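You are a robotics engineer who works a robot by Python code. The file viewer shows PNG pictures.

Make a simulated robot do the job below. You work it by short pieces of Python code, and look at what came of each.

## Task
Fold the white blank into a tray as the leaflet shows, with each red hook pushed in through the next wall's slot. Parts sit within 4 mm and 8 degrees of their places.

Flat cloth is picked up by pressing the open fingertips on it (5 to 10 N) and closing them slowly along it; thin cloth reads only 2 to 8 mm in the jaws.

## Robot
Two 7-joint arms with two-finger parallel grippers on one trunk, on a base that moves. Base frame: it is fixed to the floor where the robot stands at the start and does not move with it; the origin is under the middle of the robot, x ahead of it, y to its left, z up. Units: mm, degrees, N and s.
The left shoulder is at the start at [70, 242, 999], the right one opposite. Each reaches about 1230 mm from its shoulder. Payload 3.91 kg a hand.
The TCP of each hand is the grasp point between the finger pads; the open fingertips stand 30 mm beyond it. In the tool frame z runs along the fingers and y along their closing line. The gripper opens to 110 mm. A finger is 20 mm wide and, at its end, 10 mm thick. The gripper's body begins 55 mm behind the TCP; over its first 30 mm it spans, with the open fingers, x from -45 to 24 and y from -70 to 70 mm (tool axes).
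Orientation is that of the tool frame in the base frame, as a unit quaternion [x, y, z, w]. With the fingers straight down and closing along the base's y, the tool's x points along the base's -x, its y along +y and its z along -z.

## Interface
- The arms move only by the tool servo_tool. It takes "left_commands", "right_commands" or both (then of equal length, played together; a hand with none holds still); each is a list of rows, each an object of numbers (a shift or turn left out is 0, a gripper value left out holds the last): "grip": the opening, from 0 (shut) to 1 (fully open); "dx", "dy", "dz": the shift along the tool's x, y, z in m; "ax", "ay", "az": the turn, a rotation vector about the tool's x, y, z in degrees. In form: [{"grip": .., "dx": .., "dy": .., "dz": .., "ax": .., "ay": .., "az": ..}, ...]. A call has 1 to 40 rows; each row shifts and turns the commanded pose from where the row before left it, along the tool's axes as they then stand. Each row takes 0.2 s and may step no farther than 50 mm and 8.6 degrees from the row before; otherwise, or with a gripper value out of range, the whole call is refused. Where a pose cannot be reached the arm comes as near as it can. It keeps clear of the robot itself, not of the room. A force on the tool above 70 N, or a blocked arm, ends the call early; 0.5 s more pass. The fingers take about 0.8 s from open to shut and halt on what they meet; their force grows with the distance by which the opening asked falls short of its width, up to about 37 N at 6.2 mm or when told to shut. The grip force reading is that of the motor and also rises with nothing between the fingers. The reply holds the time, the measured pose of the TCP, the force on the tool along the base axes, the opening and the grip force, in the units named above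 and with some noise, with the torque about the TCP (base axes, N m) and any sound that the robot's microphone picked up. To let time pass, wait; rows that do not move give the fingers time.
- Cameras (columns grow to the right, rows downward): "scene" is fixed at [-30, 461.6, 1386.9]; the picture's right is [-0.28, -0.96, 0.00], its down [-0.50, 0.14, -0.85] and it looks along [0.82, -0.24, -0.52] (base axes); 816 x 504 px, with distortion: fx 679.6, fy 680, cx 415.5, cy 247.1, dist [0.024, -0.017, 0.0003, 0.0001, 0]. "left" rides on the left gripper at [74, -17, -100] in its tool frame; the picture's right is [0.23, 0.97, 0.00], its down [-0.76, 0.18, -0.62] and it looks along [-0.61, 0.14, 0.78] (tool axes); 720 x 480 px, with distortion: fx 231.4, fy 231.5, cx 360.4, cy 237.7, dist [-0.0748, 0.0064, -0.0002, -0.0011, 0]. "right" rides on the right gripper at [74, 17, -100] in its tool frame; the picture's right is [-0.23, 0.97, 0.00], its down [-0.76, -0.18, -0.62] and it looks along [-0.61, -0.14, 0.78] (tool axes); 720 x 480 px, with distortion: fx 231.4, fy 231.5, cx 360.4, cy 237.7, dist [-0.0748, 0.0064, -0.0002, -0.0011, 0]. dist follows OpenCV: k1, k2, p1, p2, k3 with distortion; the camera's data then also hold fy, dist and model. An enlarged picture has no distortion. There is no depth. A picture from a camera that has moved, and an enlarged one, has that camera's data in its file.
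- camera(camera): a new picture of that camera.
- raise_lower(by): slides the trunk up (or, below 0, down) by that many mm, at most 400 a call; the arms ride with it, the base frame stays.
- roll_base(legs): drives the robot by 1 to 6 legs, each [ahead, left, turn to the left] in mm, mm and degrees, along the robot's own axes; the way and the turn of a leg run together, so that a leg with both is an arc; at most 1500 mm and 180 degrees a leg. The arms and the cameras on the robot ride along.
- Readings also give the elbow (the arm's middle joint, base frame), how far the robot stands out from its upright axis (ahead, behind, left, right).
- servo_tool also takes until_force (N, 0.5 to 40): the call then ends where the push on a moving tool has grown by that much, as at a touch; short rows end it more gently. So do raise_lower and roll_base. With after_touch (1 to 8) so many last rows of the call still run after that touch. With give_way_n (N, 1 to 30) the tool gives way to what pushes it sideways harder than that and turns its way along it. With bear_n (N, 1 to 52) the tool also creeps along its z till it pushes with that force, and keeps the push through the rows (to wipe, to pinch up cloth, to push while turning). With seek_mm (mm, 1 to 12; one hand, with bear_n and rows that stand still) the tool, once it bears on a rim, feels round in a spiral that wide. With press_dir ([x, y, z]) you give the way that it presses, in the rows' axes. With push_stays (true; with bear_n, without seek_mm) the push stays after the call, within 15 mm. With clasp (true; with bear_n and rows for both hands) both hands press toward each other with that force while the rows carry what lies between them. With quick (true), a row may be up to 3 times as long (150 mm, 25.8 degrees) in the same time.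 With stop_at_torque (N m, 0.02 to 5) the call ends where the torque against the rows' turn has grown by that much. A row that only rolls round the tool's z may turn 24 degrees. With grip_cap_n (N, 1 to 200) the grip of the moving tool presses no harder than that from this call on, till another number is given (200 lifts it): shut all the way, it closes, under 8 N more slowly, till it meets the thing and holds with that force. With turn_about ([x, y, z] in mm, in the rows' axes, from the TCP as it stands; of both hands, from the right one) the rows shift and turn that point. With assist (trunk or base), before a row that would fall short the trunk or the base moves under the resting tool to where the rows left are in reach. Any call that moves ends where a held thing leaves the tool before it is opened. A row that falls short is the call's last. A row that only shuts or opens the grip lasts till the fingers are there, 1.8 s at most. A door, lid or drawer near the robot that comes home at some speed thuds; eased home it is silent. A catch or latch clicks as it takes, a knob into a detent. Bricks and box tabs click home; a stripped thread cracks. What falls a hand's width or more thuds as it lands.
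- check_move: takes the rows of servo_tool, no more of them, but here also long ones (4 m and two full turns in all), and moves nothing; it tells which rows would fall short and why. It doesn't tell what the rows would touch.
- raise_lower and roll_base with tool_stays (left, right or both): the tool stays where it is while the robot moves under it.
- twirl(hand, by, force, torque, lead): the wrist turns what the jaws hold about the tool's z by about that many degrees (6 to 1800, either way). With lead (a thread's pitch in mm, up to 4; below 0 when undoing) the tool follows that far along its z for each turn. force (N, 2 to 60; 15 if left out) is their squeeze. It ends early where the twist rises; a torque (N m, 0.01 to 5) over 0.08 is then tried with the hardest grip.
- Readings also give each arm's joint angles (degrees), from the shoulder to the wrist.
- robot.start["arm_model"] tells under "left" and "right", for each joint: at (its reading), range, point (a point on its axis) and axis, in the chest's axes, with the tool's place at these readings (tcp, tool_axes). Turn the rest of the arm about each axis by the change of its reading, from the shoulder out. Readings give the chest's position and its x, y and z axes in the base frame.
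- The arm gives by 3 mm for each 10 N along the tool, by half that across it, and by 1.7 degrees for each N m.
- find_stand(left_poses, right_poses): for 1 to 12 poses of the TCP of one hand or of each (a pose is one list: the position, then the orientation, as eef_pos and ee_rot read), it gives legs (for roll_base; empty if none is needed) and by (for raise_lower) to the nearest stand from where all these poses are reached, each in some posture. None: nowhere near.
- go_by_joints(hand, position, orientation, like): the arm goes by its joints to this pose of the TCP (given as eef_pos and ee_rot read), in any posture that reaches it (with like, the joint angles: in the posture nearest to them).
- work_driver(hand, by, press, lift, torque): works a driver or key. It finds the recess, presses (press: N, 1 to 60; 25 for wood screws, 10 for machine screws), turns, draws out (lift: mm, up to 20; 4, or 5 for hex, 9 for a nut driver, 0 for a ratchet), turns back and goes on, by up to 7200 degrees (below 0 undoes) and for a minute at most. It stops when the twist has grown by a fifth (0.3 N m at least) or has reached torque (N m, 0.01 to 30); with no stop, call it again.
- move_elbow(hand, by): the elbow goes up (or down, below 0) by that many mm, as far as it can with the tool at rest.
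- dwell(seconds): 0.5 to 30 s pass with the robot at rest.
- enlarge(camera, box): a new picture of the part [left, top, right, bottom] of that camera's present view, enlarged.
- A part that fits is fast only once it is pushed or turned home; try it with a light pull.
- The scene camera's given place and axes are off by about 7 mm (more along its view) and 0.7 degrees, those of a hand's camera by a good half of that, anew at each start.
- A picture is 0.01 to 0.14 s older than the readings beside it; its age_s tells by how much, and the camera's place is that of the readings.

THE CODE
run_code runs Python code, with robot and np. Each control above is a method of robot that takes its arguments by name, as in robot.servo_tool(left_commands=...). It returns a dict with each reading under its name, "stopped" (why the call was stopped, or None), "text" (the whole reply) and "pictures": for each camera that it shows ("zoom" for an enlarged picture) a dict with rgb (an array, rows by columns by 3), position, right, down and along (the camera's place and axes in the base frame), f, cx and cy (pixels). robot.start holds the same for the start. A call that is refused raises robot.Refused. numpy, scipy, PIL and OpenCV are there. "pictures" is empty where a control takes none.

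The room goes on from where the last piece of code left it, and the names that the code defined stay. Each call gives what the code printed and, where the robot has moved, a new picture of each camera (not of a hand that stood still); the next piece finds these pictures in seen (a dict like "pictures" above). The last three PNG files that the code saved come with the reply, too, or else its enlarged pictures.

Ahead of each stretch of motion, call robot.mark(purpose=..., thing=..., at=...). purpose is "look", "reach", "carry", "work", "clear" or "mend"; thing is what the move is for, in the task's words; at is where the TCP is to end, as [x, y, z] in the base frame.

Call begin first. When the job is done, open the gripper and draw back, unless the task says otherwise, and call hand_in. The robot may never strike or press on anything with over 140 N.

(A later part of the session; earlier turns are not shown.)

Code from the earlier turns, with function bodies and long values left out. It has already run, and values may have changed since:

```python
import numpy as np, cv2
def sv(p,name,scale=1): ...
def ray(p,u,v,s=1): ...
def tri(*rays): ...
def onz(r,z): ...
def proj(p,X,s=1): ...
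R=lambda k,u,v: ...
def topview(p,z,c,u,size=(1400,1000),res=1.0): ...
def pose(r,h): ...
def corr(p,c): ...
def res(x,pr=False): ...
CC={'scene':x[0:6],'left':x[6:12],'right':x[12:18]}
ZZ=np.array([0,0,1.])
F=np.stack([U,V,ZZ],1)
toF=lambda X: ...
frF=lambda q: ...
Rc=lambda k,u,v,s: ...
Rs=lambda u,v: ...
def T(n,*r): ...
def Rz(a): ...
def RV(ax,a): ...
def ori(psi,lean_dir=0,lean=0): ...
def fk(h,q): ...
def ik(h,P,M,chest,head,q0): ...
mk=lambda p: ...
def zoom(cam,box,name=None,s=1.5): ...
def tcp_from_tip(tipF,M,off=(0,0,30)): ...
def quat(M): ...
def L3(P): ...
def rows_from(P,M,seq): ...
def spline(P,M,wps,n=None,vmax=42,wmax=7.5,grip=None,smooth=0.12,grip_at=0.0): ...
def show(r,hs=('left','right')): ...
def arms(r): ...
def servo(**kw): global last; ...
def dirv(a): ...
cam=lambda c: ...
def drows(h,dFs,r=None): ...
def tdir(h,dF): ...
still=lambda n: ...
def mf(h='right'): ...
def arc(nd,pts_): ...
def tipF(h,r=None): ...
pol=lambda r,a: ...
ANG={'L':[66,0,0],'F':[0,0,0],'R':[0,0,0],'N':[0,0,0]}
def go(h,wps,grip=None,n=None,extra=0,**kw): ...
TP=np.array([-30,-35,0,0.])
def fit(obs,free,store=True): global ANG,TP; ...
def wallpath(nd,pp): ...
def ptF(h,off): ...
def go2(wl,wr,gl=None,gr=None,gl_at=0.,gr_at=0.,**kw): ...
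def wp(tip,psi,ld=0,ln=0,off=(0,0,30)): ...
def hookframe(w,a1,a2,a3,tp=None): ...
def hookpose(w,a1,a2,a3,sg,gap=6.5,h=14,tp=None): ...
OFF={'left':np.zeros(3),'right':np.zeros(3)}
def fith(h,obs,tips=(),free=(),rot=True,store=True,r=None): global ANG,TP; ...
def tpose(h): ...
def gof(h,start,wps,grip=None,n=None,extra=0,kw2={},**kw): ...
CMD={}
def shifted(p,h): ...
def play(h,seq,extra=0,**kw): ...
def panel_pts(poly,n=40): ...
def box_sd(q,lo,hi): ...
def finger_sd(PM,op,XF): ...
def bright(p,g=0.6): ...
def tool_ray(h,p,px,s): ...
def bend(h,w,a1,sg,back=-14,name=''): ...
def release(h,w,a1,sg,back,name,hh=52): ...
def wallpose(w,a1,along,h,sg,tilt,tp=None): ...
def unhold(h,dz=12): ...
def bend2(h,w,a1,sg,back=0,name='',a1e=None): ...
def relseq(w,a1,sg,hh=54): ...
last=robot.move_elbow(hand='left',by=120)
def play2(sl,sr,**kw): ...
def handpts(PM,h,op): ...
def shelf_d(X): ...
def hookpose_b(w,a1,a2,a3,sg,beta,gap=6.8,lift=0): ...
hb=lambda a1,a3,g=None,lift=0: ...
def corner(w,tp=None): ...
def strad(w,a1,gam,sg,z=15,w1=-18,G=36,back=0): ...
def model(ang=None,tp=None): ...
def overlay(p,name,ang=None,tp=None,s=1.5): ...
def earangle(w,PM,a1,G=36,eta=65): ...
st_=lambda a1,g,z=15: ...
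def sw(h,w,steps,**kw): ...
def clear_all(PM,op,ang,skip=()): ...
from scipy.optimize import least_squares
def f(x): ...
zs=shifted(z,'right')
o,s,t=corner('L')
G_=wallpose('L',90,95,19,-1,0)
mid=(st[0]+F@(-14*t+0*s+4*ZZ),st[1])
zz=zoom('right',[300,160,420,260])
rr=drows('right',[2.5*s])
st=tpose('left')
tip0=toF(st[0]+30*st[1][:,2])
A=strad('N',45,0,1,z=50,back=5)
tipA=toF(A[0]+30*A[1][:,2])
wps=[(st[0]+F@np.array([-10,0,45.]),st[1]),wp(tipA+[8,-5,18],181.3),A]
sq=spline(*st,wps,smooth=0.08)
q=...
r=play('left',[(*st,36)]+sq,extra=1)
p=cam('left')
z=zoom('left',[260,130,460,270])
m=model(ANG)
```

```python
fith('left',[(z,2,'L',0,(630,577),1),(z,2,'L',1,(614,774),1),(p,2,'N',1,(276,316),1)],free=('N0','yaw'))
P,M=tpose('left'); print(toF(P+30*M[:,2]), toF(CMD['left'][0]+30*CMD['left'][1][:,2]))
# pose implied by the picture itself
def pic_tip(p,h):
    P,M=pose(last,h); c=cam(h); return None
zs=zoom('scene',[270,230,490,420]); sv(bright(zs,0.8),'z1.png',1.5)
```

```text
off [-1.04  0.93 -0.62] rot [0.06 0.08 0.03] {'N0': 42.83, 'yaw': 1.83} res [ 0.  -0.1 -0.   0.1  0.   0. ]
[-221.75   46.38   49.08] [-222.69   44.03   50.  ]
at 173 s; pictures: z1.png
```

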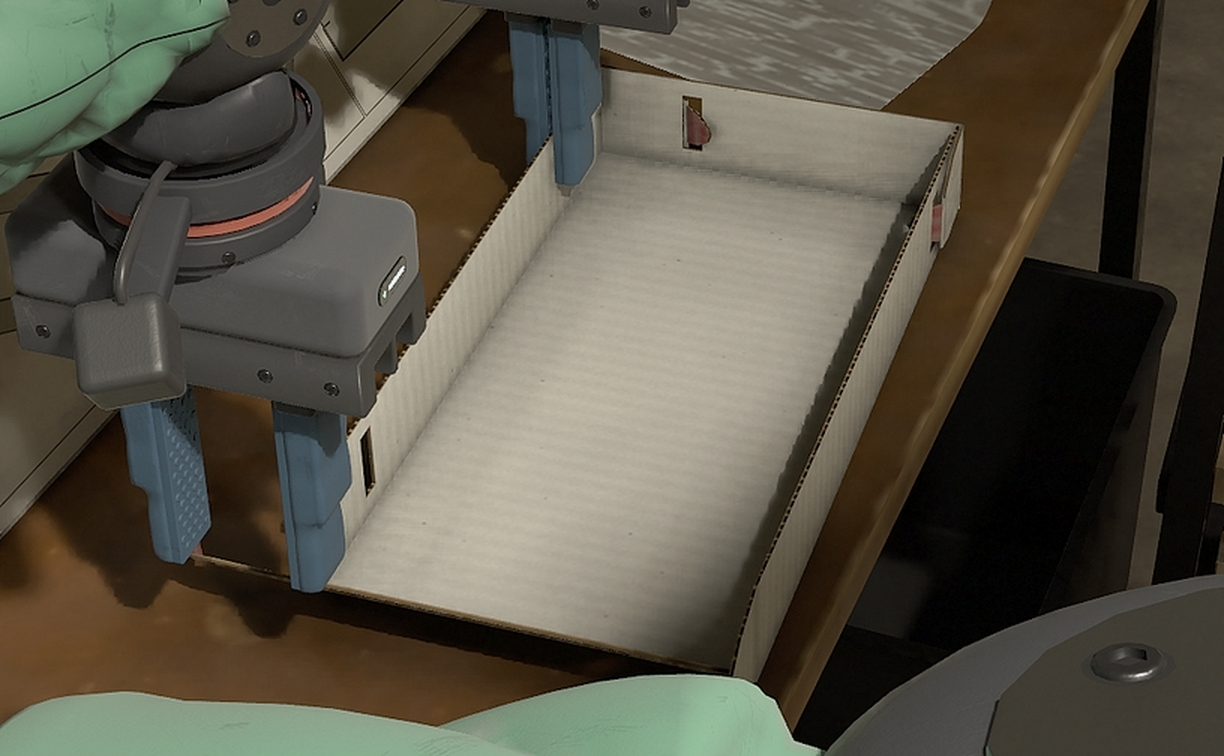

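```python
CT={}
for h in ('left','right'):
    v=[]
    for i in range(4):
        r_=robot.camera(camera=h); p_=corr(r_['pictures'][h],CC[h])
        P,M=pose(r_ if h+'_eef_pos' in r_ else last,h)
        C=np.stack([p_['right'],p_['down'],p_['along']],1)
        v.append(C.T@(P+30*M[:,2]-p_['position']))
    print(h, h+'_eef_pos' in r_, np.round(v,2)); CT[h]=np.mean(v,0)
def ptip(p,h):
    C=np.stack([p['right'],p['down'],p['along']],1); return toF(p['position']+C@CT[h])+OFF[h]
print(ptip(z,'left'))
```

```text
left False [[  2.3  -25.12 144.03]
 [  2.3  -25.12 144.03]
 [  2.3  -25.12 144.03]
 [  2.3  -25.12 144.03]]
right False [[  2.93 -21.75 152.89]
 [  2.93 -21.75 152.89]
 [  2.93 -21.75 152.89]
 [  2.93 -21.75 152.89]]
[-221.76   46.39   49.08]
at 173 s; pictures: none, as the robot has not moved
```

```python
P,M=tpose('left'); CMD['left']=(0.65*P+0.35*CMD['left'][0],CMD['left'][1])
o,s,t=corner('N')
seq=[(*strad('N',43,0,1,z=zz_,back=b),None) for zz_,b in [(38,5),(17,5),(7,4),(7,0)]]
seq+=[(*strad('N',a,g,1,z=zz_),None) for a,g,zz_ in [(53,0,11),(62,0,13.5),(71,2,15.5),(79,8,16),(83,16,16),(83.5,24,16),(83.5,31,16),(83.5,35,16)]]
robot.mark(purpose='work',thing='near wall and its ear, folded round the back wall',at=L3(seq[-1][0]))
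r=play('left',seq,extra=2); show(r); print(mf('left'),[l for l in r['text'].split('\n') if 'heard' in l])
z=zoom('left',[270,140,450,290]); sv(bright(z),'z0.png',2)
zs=zoom('scene',[260,320,380,410]); sv(bright(zs,0.8),'z1.png',1.3)
```

```text
left tip [-180.29   44.77   16.8 ] psi 146.7 lean [ 0.   -0.23] F [-0.03  0.22  0.7 ] M [-0.04 -0.01  0.05] op 35.3 gf 0.1
right tip [57.86 49.9  19.3 ] psi 181.6 lean [-0.18  0.18] F [ 0.78 -0.44  3.6 ] M [-0.08  0.04  0.07] op 0.4 gf 36.8
[-0.69  0.01 -0.12] []
at 176 s; pictures: scene, left, z0.png, z1.png
```

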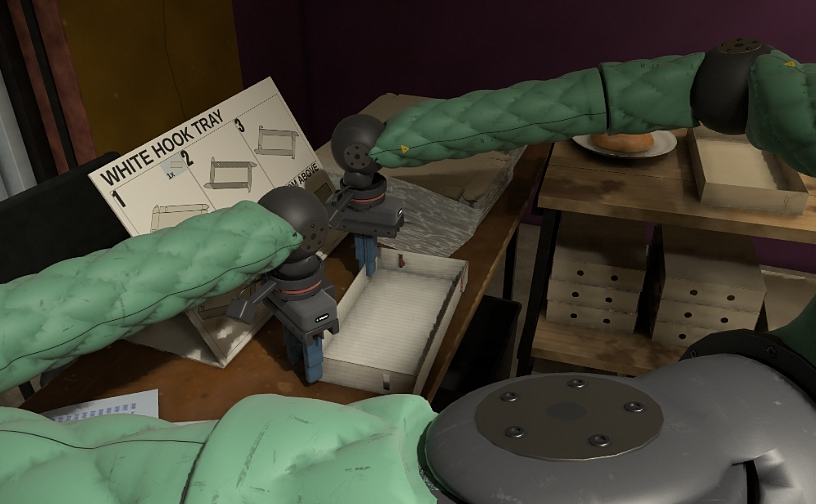

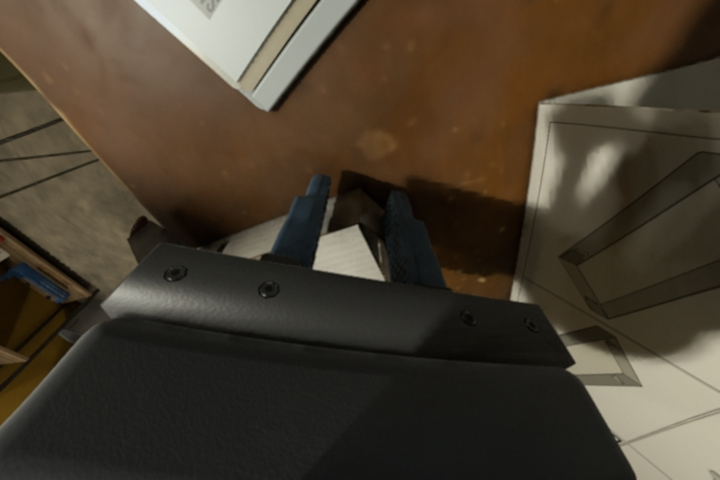

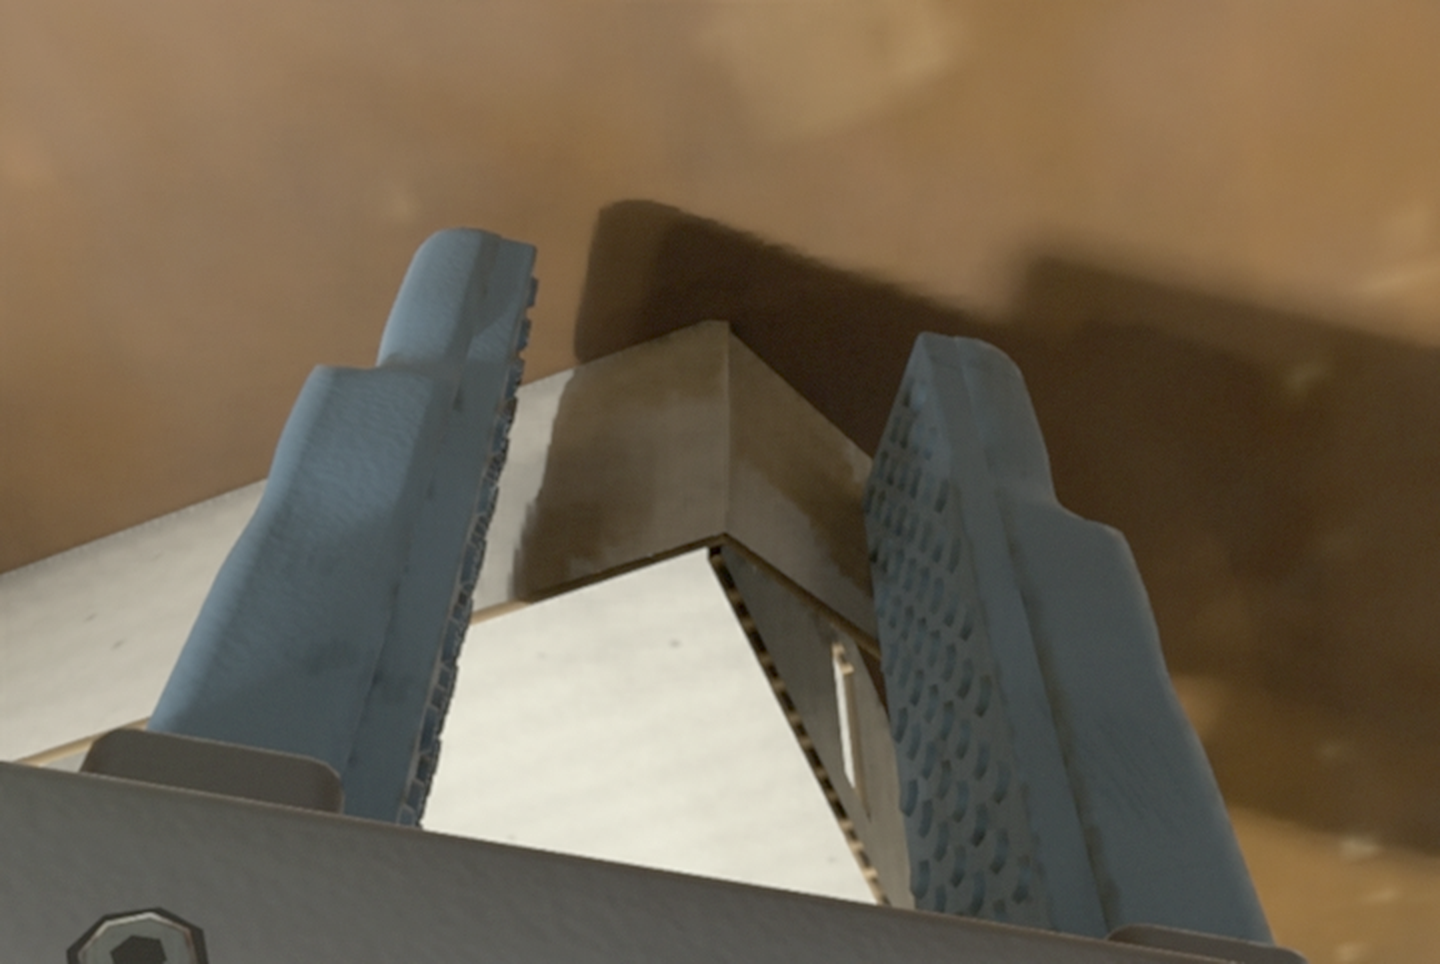

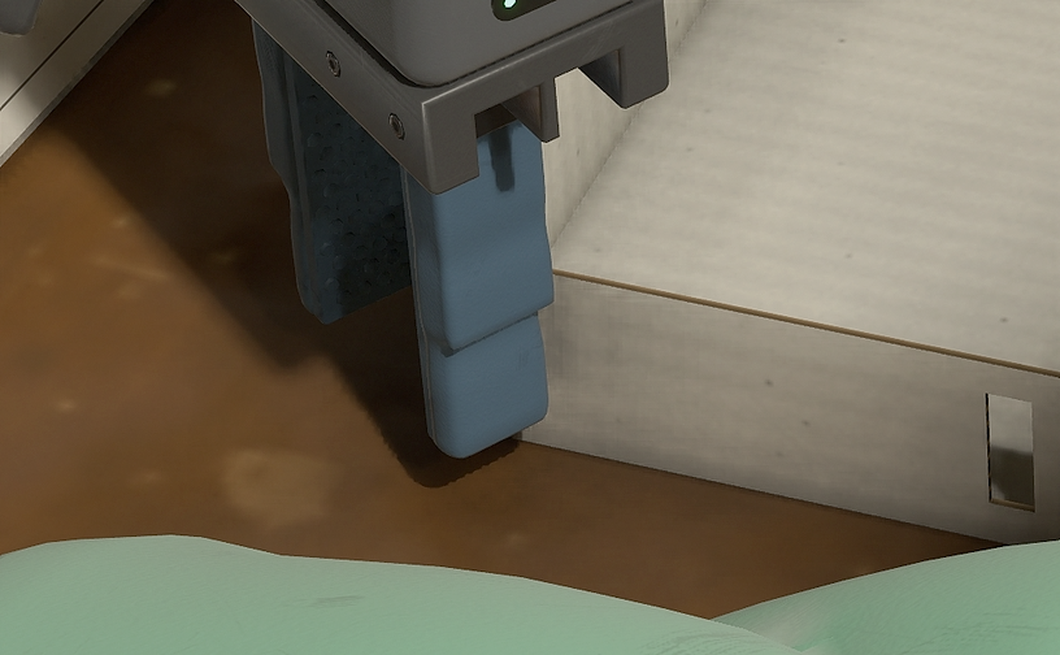

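```python
ANG['N']=[90,60,62]
fith('left',[(z,2,'L_o',1,(720,548),1),(z,2,'Ls_o',0,(840,640),1),(z,2,'Ls_o',2,(871,850),1),(z,2,'N_o',2,(727,533),1),(z,2,'N_o',3,(728,321),1)],free=('N0',))
def fingers_sw(h,w,G=36):
    P,M=tpose(h);o,s,t=corner(w);out=[]
    for x_ in(-10,10):
        for y_ in (-G/2,G/2):
            e=toF(P+M@[x_,y_,22])-o; out.append((round(e@s,1),round(e@t,1)))
    return np.array(out)
print(fingers_sw('left','N')); print(earangle('N',tpose('left'),ANG['N'][0],eta=60))
ANG['N'][1]=earangle('N',tpose('left'),ANG['N'][0],eta=60)[0]
overlay(bright(shifted(z,'left')),'o1',ANG,s=2)
```

```text
off [ 3.18 -0.89 -6.71] rot [-0.02  1.08  0.58] {'N0': 89.41} res [ 0.   0.7 -0.3 -0.7  0.6 -0.2 -0.3  0.1  0.   0.1]
[[ -0.9 -20.4]
 [ 19.8   9. ]
 [-17.3  -8.9]
 [  3.4  20.5]]
(np.float64(72.0), array([46.2 ,  5.15, 20.97]))
at 176 s; pictures: o1.png
```

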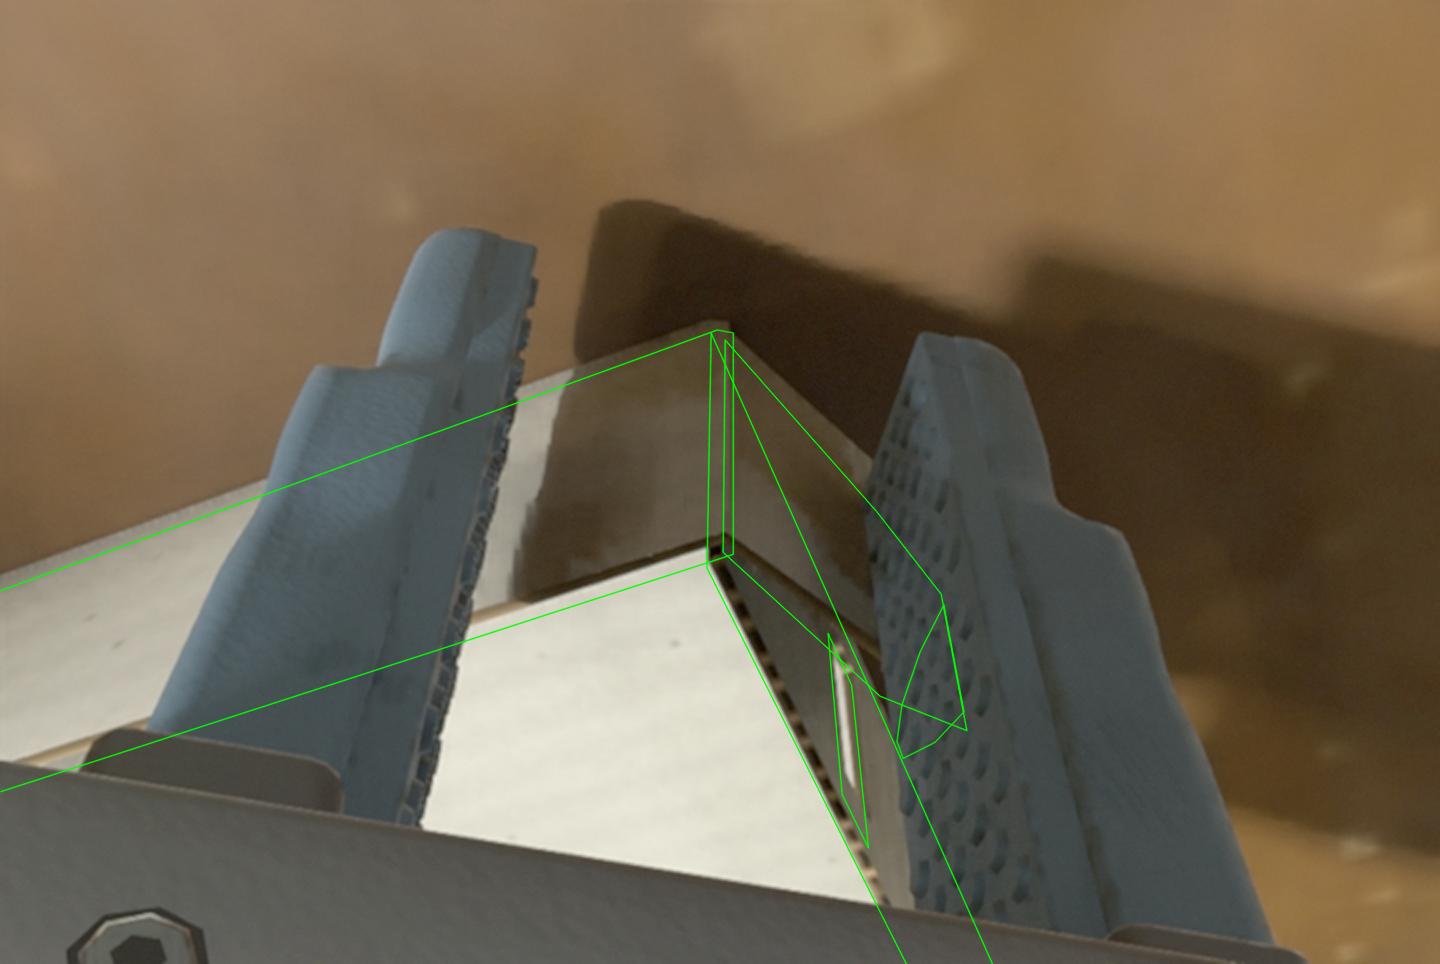

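```python
def fit2(h,obs,free=(),zoff=0.0):
    global ANG
    def unpack(x):
        ang={k:list(v) for k,v in ANG.items()}
        for n,val in zip(free,x[2:]): ang[n[0]][int(n[1])]=val
        return ang
    def f(x):
        m=model(unpack(x));o_=[];d=F@np.array([x[0],x[1],zoff])
        for p,s_,k,i,px in obs:
            X=frF(m[k][i])-d; o_+=list((proj(p,X,s_)[0]-px)/s_/p['f']*((X-p['position'])@p['along']))
        return np.array(o_)
    so=least_squares(f,[0,0]+[ANG[n[0]][int(n[1])] for n in free]); ANG=unpack(so.x); OFF[h]=np.array([so.x[0],so.x[1],zoff])
    print('off',OFF[h],dict(zip(free,np.round(so.x[2:],1))),'res',np.round(so.fun,1))
ANG['N']=[90,60,62]
fit2('left',[(z,2,'L_o',1,(720,548)),(z,2,'Ls_o',0,(840,640)),(z,2,'N_o',2,(730,531)),(z,2,'N_o',4,(711,320))],zoff=-0.8)
print(fingers_sw('left','N')); print(earangle('N',tpose('left'),90,eta=60))
ANG['N'][1]=earangle('N',tpose('left'),90,eta=60)[0]
P,M=tpose('left'); print(proj(shifted(z,'left'),np.array([P+M@[-10,18,30],P+M@[10,18,30],P+M@[10,-18,30]]),2))
overlay(bright(shifted(z,'left')),'o1',ANG,s=2)
for a in (90,88,86,85,84,83):
    for eta in (56,60,65):
        best=None
        for ph in np.arange(60,91,0.25):
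            m=model({'N':[a,ph,eta]}); q=m['Nh_o'][3]-o; qi=m['Nh'][3]-o
            if q@t<=0.75: break
        print(a,eta,'ear',ph,'tip s %.1f z %.1f'%(q@s,q[2]),end=' | ')
    print()
```

```text
off [-0.29  0.27 -0.8 ] {} res [ 0.3  0.8 -0.5 -2.1 -0.1  0.7  0.2  0.4]
[[ -4.4 -19.1]
 [ 16.3  10.3]
 [-20.7  -7.6]
 [ -0.   21.8]]
(np.float64(64.0), array([45.49, 11.57, 20.5 ]))
[[863.44 495.25]
 [922.89 327.64]
 [556.73 246.41]]
90 56 ear 78.5 tip s 47.1 z 20.5 | 90 60 ear 77.5 tip s 46.5 z 20.5 | 90 65 ear 76.5 tip s 45.7 z 20.5 | 
88 56 ear 78.5 tip s 46.4 z 22.1 | 88 60 ear 77.5 tip s 45.8 z 22.1 | 88 65 ear 76.5 tip s 45.0 z 22.1 | 
86 56 ear 78.5 tip s 45.6 z 23.7 | 86 60 ear 77.5 tip s 45.0 z 23.7 | 86 65 ear 76.5 tip s 44.2 z 23.6 | 
85 56 ear 78.5 tip s 45.2 z 24.5 | 85 60 ear 77.5 tip s 44.6 z 24.5 | 85 65 ear 76.5 tip s 43.8 z 24.4 | 
84 56 ear 78.5 tip s 44.8 z 25.3 | 84 60 ear 77.5 tip s 44.2 z 25.3 | 84 65 ear 76.5 tip s 43.4 z 25.2 | 
83 56 ear 78.5 tip s 44.3 z 26.1 | 83 60 ear 77.5 tip s 43.7 z 26.0 | 83 65 ear 76.5 tip s 42.9 z 25.9 |
at 176 s; pictures: o1.png
```

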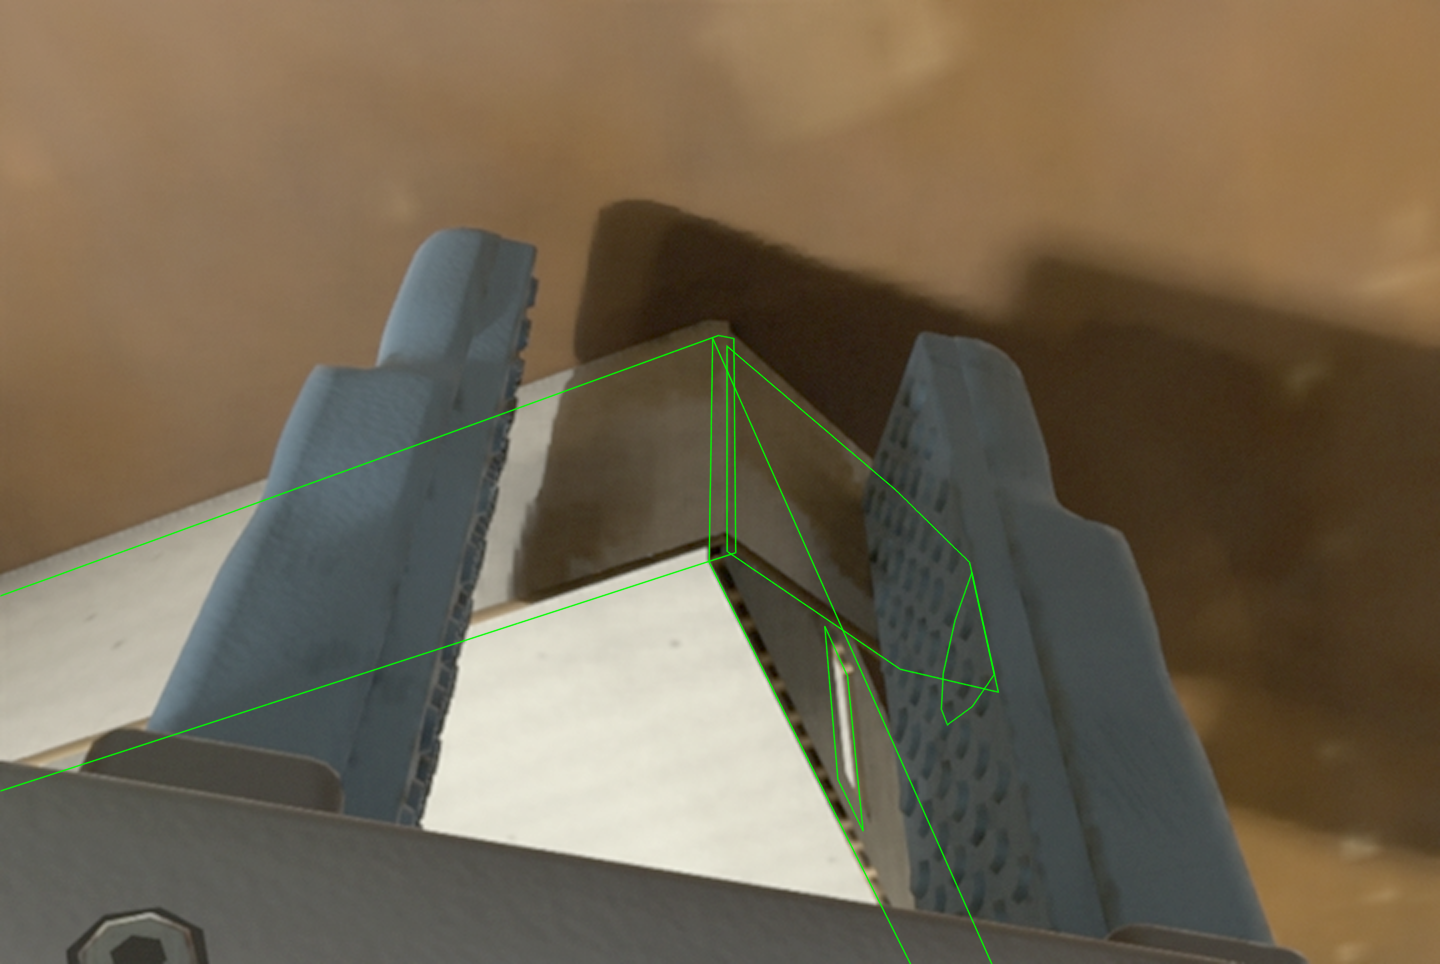

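```python
robot.mark(purpose='work',thing='red hook of the near wall, into the back wall slot',at=L3(pose(last,'left')[0]+F@(-1.2*s-5*t)))
r=sw('left','N',[(-0.9,-2),(-0.3,-1.8),(0,-1.2),(0,0),(0,0)]); print(mf('left'))
z=zoom('left',[320,180,440,290]); sv(bright(z,0.5),'z0.png',2)
```

```text
left tip [-181.52   40.71   17.7 ] psi 146.9 lean [-0.11 -0.12] F [-0.28  1.14  0.7 ] M [-0.02 -0.    0.04] op 35.7 gf 0.1
right tip [57.78 49.85 19.3 ] psi 181.6 lean [-0.18  0.18] F [ 0.64 -0.77  3.8 ] M [-0.11 -0.    0.03] op 0.4 gf 36.5
[]
[0.05 0.64 0.63]
at 177 s; pictures: scene, left, z0.png
```

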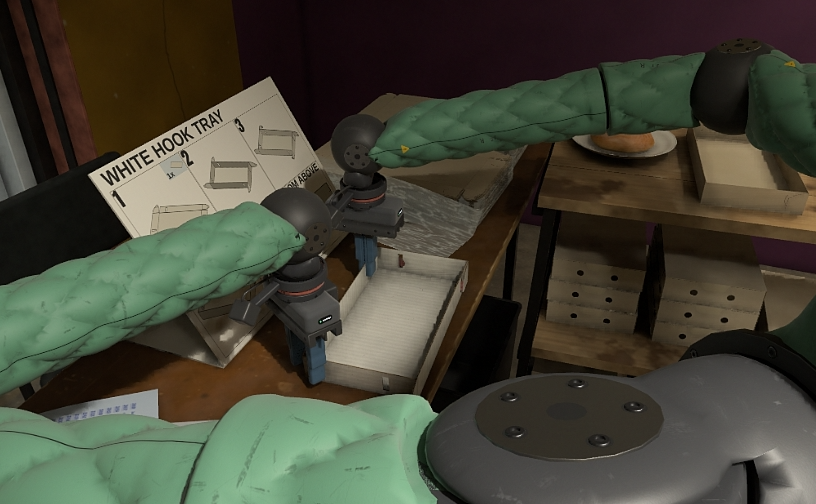

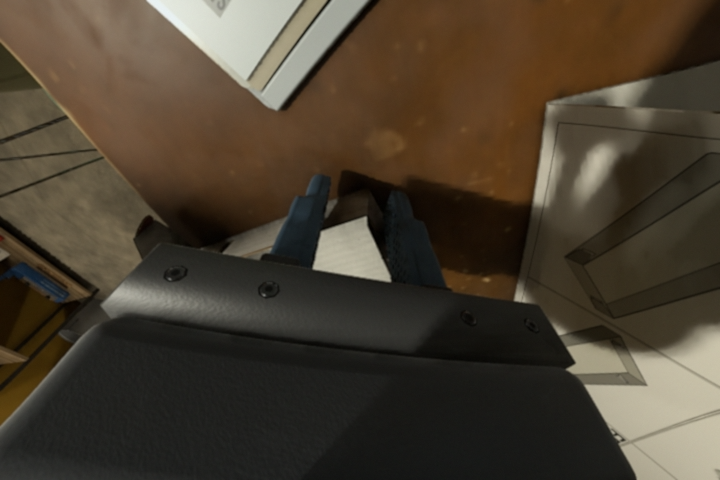

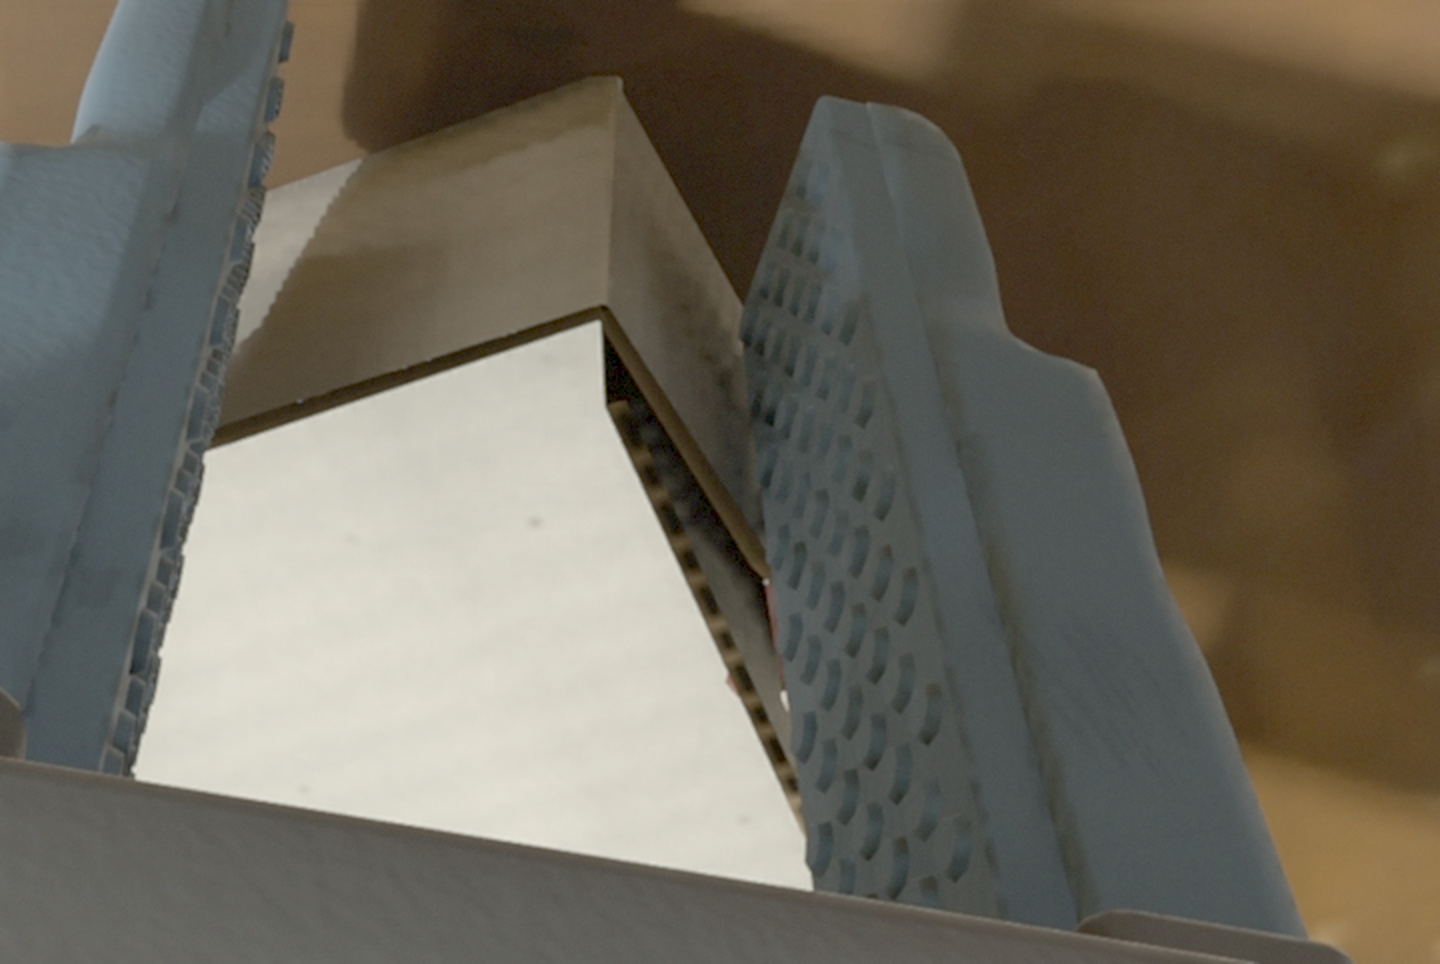

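```python
robot.mark(purpose='work',thing='red hook of the near wall, pushed through the back wall slot',at=L3(pose(last,'left')[0]+F@(6*s-5*t)))
r=sw('left','N',[(2,-0.5),(2.5,-0.2),(1.2,-0.3),(0.3,-2),(0,-2),(0,0),(0,0)]); print(mf('left'))
z=zoom('left',[320,180,440,290]); sv(bright(z,0.5),'z0.png',2)
```

```text
left tip [-175.27   35.05   17.3 ] psi 146.7 lean [ 0.12 -0.23] F [-2.14  0.13  0.5 ] M [-0.01  0.1  -0.03] op 35.7 gf 0.6
right tip [56.73 51.52 19.7 ] psi 181.8 lean [-0.04  0.11] F [ 2.11 -0.63  3.3 ] M [-0.17  0.    0.33] op 0.4 gf 37.2
['heard: click']
[-1.81  1.36 -0.29]
at 179 s; pictures: scene, left, z0.png
```

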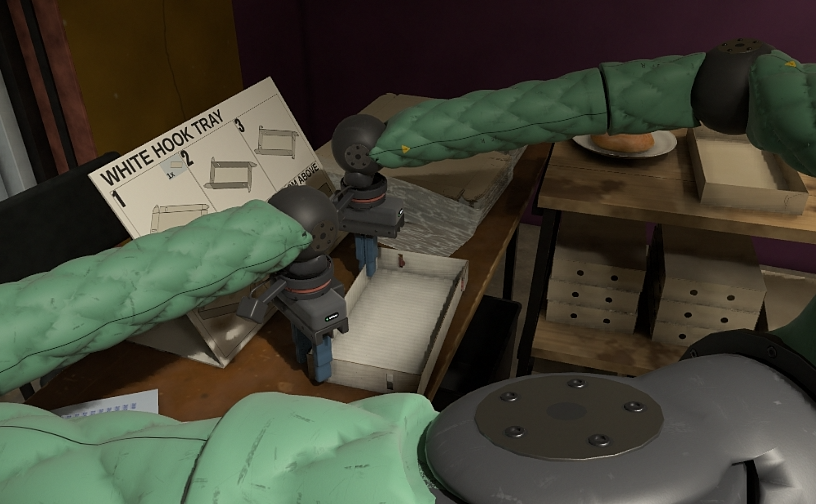

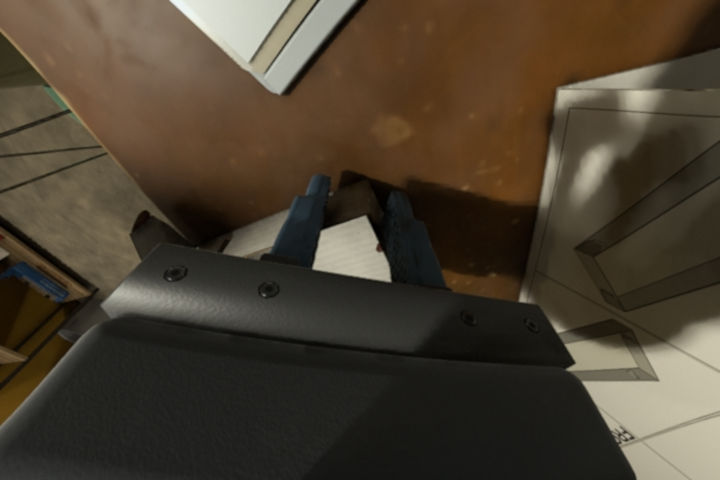

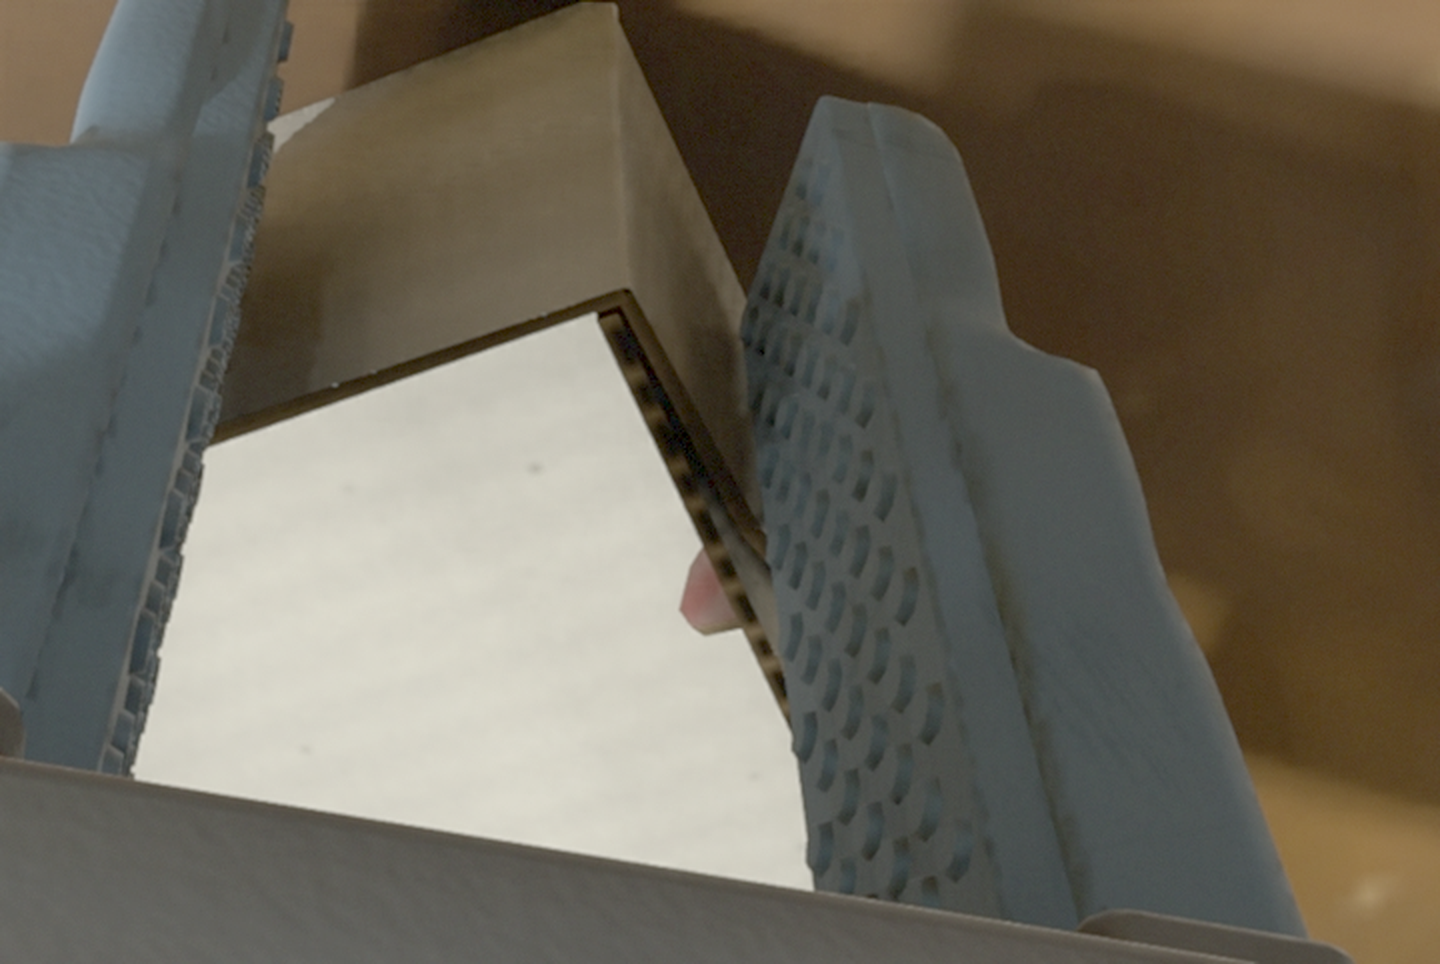

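```python
ANG['N']=[90,86,62]
fit2('left',[(z,2,'L',1,(597,317)),(z,2,'N_o',2,(627,289)),(z,2,'N_o',4,(585,3)),(z,2,'Nh',3,(680,609)),(z,2,'Nh',4,(703,635))],free=('N1','N2'),zoff=-0.8)
r=sw('left','N',[(0,-1.8),(0,-1.7),(0,0),(0,0)]); print(mf('left'))
z=zoom('left',[320,180,440,290]); sv(bright(z,0.5),'z0.png',2)
```

```text
off [-0.66  4.9  -0.8 ] {'N1': np.float64(87.4), 'N2': np.float64(64.5)} res [-0.1  0.2 -0.1 -0.1  0.2 -0.1  0.6  0.1 -0.6 -0.1]
left tip [-175.87   32.74   16.8 ] psi 146.9 lean [ 0.   -0.11] F [-1.87  2.96  1.9 ] M [0.06 0.02 0.07] op 35.7 gf 0.8
right tip [56.83 51.16 19.7 ] psi 182.2 lean [-0.07  0.22] F [ 1.37 -2.94  4.2 ] M [-0.19 -0.09  0.46] op 0.2 gf 37.3
[]
[-1.74  2.68  1.52]
at 180 s; pictures: scene, z0.png
```

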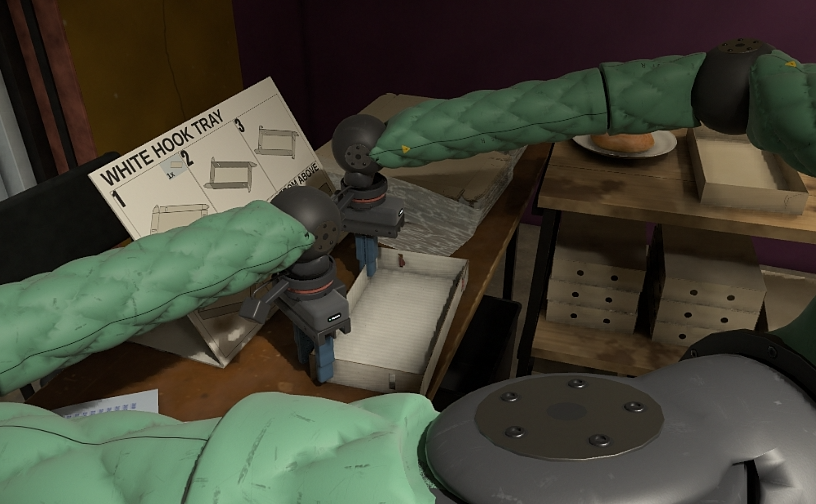

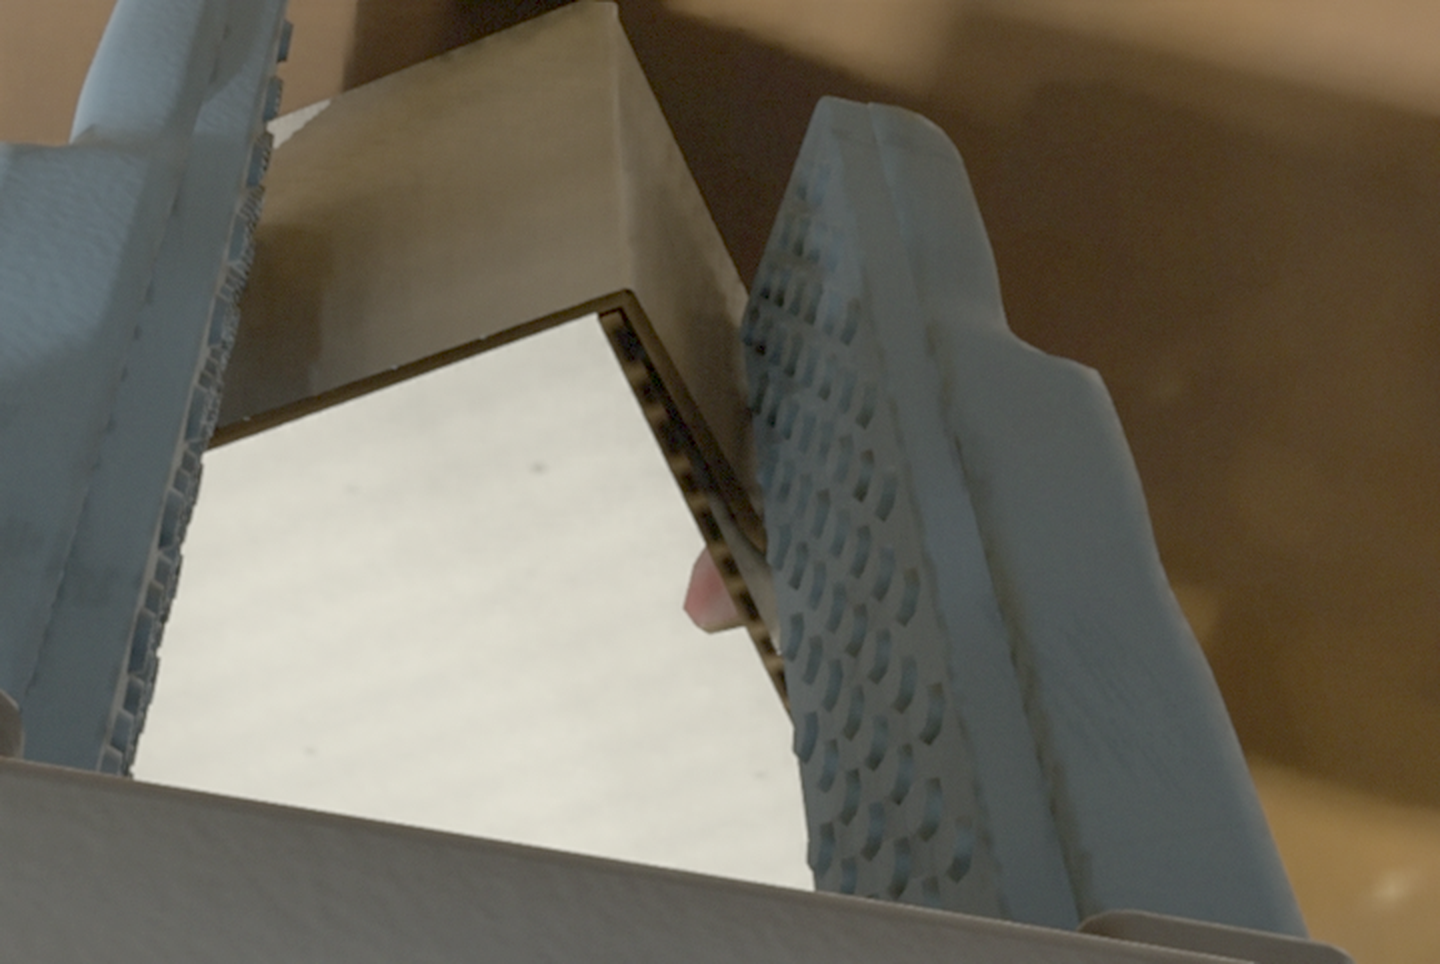

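```python
ANG['N']=[90,87.4,64.5]; ANG['R']=[89,-5,63]; OFF['left']=np.array([-0.3,0.3,-0.8])
def pinch(sA,wA,G,tilt=5,z=14):
    o,s,t=corner('R');g=np.radians(tilt);d=np.cos(g)*s-np.sin(g)*t;xx=np.sin(g)*s+np.cos(g)*t
    M=F@np.stack([xx,np.cross(-ZZ,xx),-ZZ],1)
    return tcp_from_tip(o+sA*s+wA*t+G/2*d+10*xx+z*ZZ,M),M
st=tpose('left'); tip0=toF(st[0]+30*st[1][:,2]); m0=F.T@st[1][:,0]
A=pinch(-11,15,62); tipA=toF(A[0]+30*A[1][:,2]); print(tip0,tipA)
wps=[wp(tip0+9*m0+[0,4,3],147),wp(tip0+13*m0+[0,4,42],150),pinch(-11,15,62,z=60),A]
sq=spline(*st,wps,smooth=0.04,grip=62,grip_at=0.3,vmax=36)
q=np.array(last['left_joint angles'])
for P,M,g in sq:
    q,e,el=ik('left',P,M,np.array(last['chest position']),0,q)
    print(np.round(toF(P+30*M[:,2]),1),clear_all((P,M),g or 36,ANG),np.round(q),np.round(toF(el)))
print(robot.check_move(left_commands=rows_from(*st,sq))['text'])
```

```text
[-176.17   33.04   16.  ] [-196.41  -88.25   14.  ]
[-182.    39.8   20.4] ('Ne', 2.1) [ 70.  65. -81. 123.  78. -87.  -9.] [-650.  213.  277.]
[-185.7   43.2   41.9] ('Ne', 6.4) [ 71.  66. -80. 124.  80. -88.  -7.] [-656.  213.  286.]
[-188.2   28.4   58.3] ('L', 16.1) [ 72.  65. -80. 126.  81. -89.  -1.] [-653.  214.  290.]
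[-190.4   -3.5   58.7] ('N', 16.5) [ 72.  64. -80. 129.  80. -90.  10.] [-641.  215.  286.]
[-192.7  -35.3   59.2] ('N', 17.0) [ 72.  62. -81. 131.  80. -90.  20.] [-626.  215.  282.]
[-194.9  -67.2   59.7] ('N', 17.7) [ 72.  60. -81. 134.  79. -91.  31.] [-608.  215.  277.]
[-196.4  -88.2   49.1] ('N', 10.6) [ 71.  59. -82. 135.  78. -91.  38.] [-595.  214.  268.]
[-196.4  -88.2   25.2] ('Re', 5.0) [ 69.  59. -83. 134.  75. -90.  38.] [-596.  212.  258.]
[-196.4  -88.2   14. ] ('Re', 5.0) [ 69.  59. -84. 134.  74. -89.  38.] [-597.  211.  254.]
every row is in reach
at 180 s; pictures: scene
```

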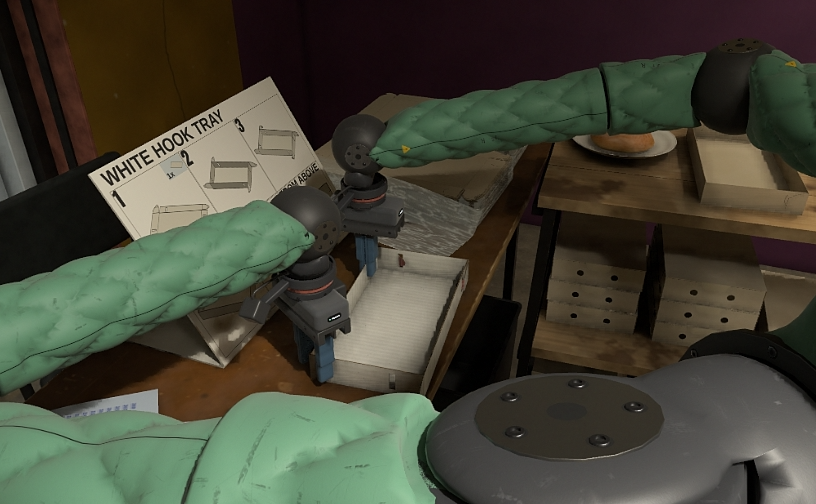

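```python
A=pinch(-15,15,68)
wps=[wp(tip0+9*m0+[0,4,3],147),wp(tip0+13*m0+[0,4,42],150),pinch(-15,15,68,z=60),A]
robot.mark(purpose='reach',thing='ear and red hook of the front wall',at=L3(A[0]))
r=gof('left',st,wps,grip=68,grip_at=0.3,vmax=36,smooth=0.04,extra=1); show(r); print([l for l in r['text'].split('\n') if 'heard' in l])
z=zoom('left',[260,140,460,280]); sv(bright(z,0.5),'z0.png',2); overlay(bright(shifted(z,'left'),0.5),'o1',ANG,s=2)
zs=zoom('scene',[290,290,440,410]); sv(bright(zs,0.8),'z1.png',1.3)
```

```text
left tip [-195.19  -90.02   16.2 ] psi 176.5 lean [ 0.31 -0.27] F [-0.11 -0.19 -0.1 ] M [0.01 0.01 0.03] op 67.4 gf 0.0
right tip [56.64 51.92 19.7 ] psi 181.5 lean [-0.14  0.07] F [-0.06  0.8   4.4 ] M [-0.18 -0.09  0.11] op 0.5 gf 37.1
[]
at 182 s; pictures: scene, left, z0.png, o1.png, z1.png
```

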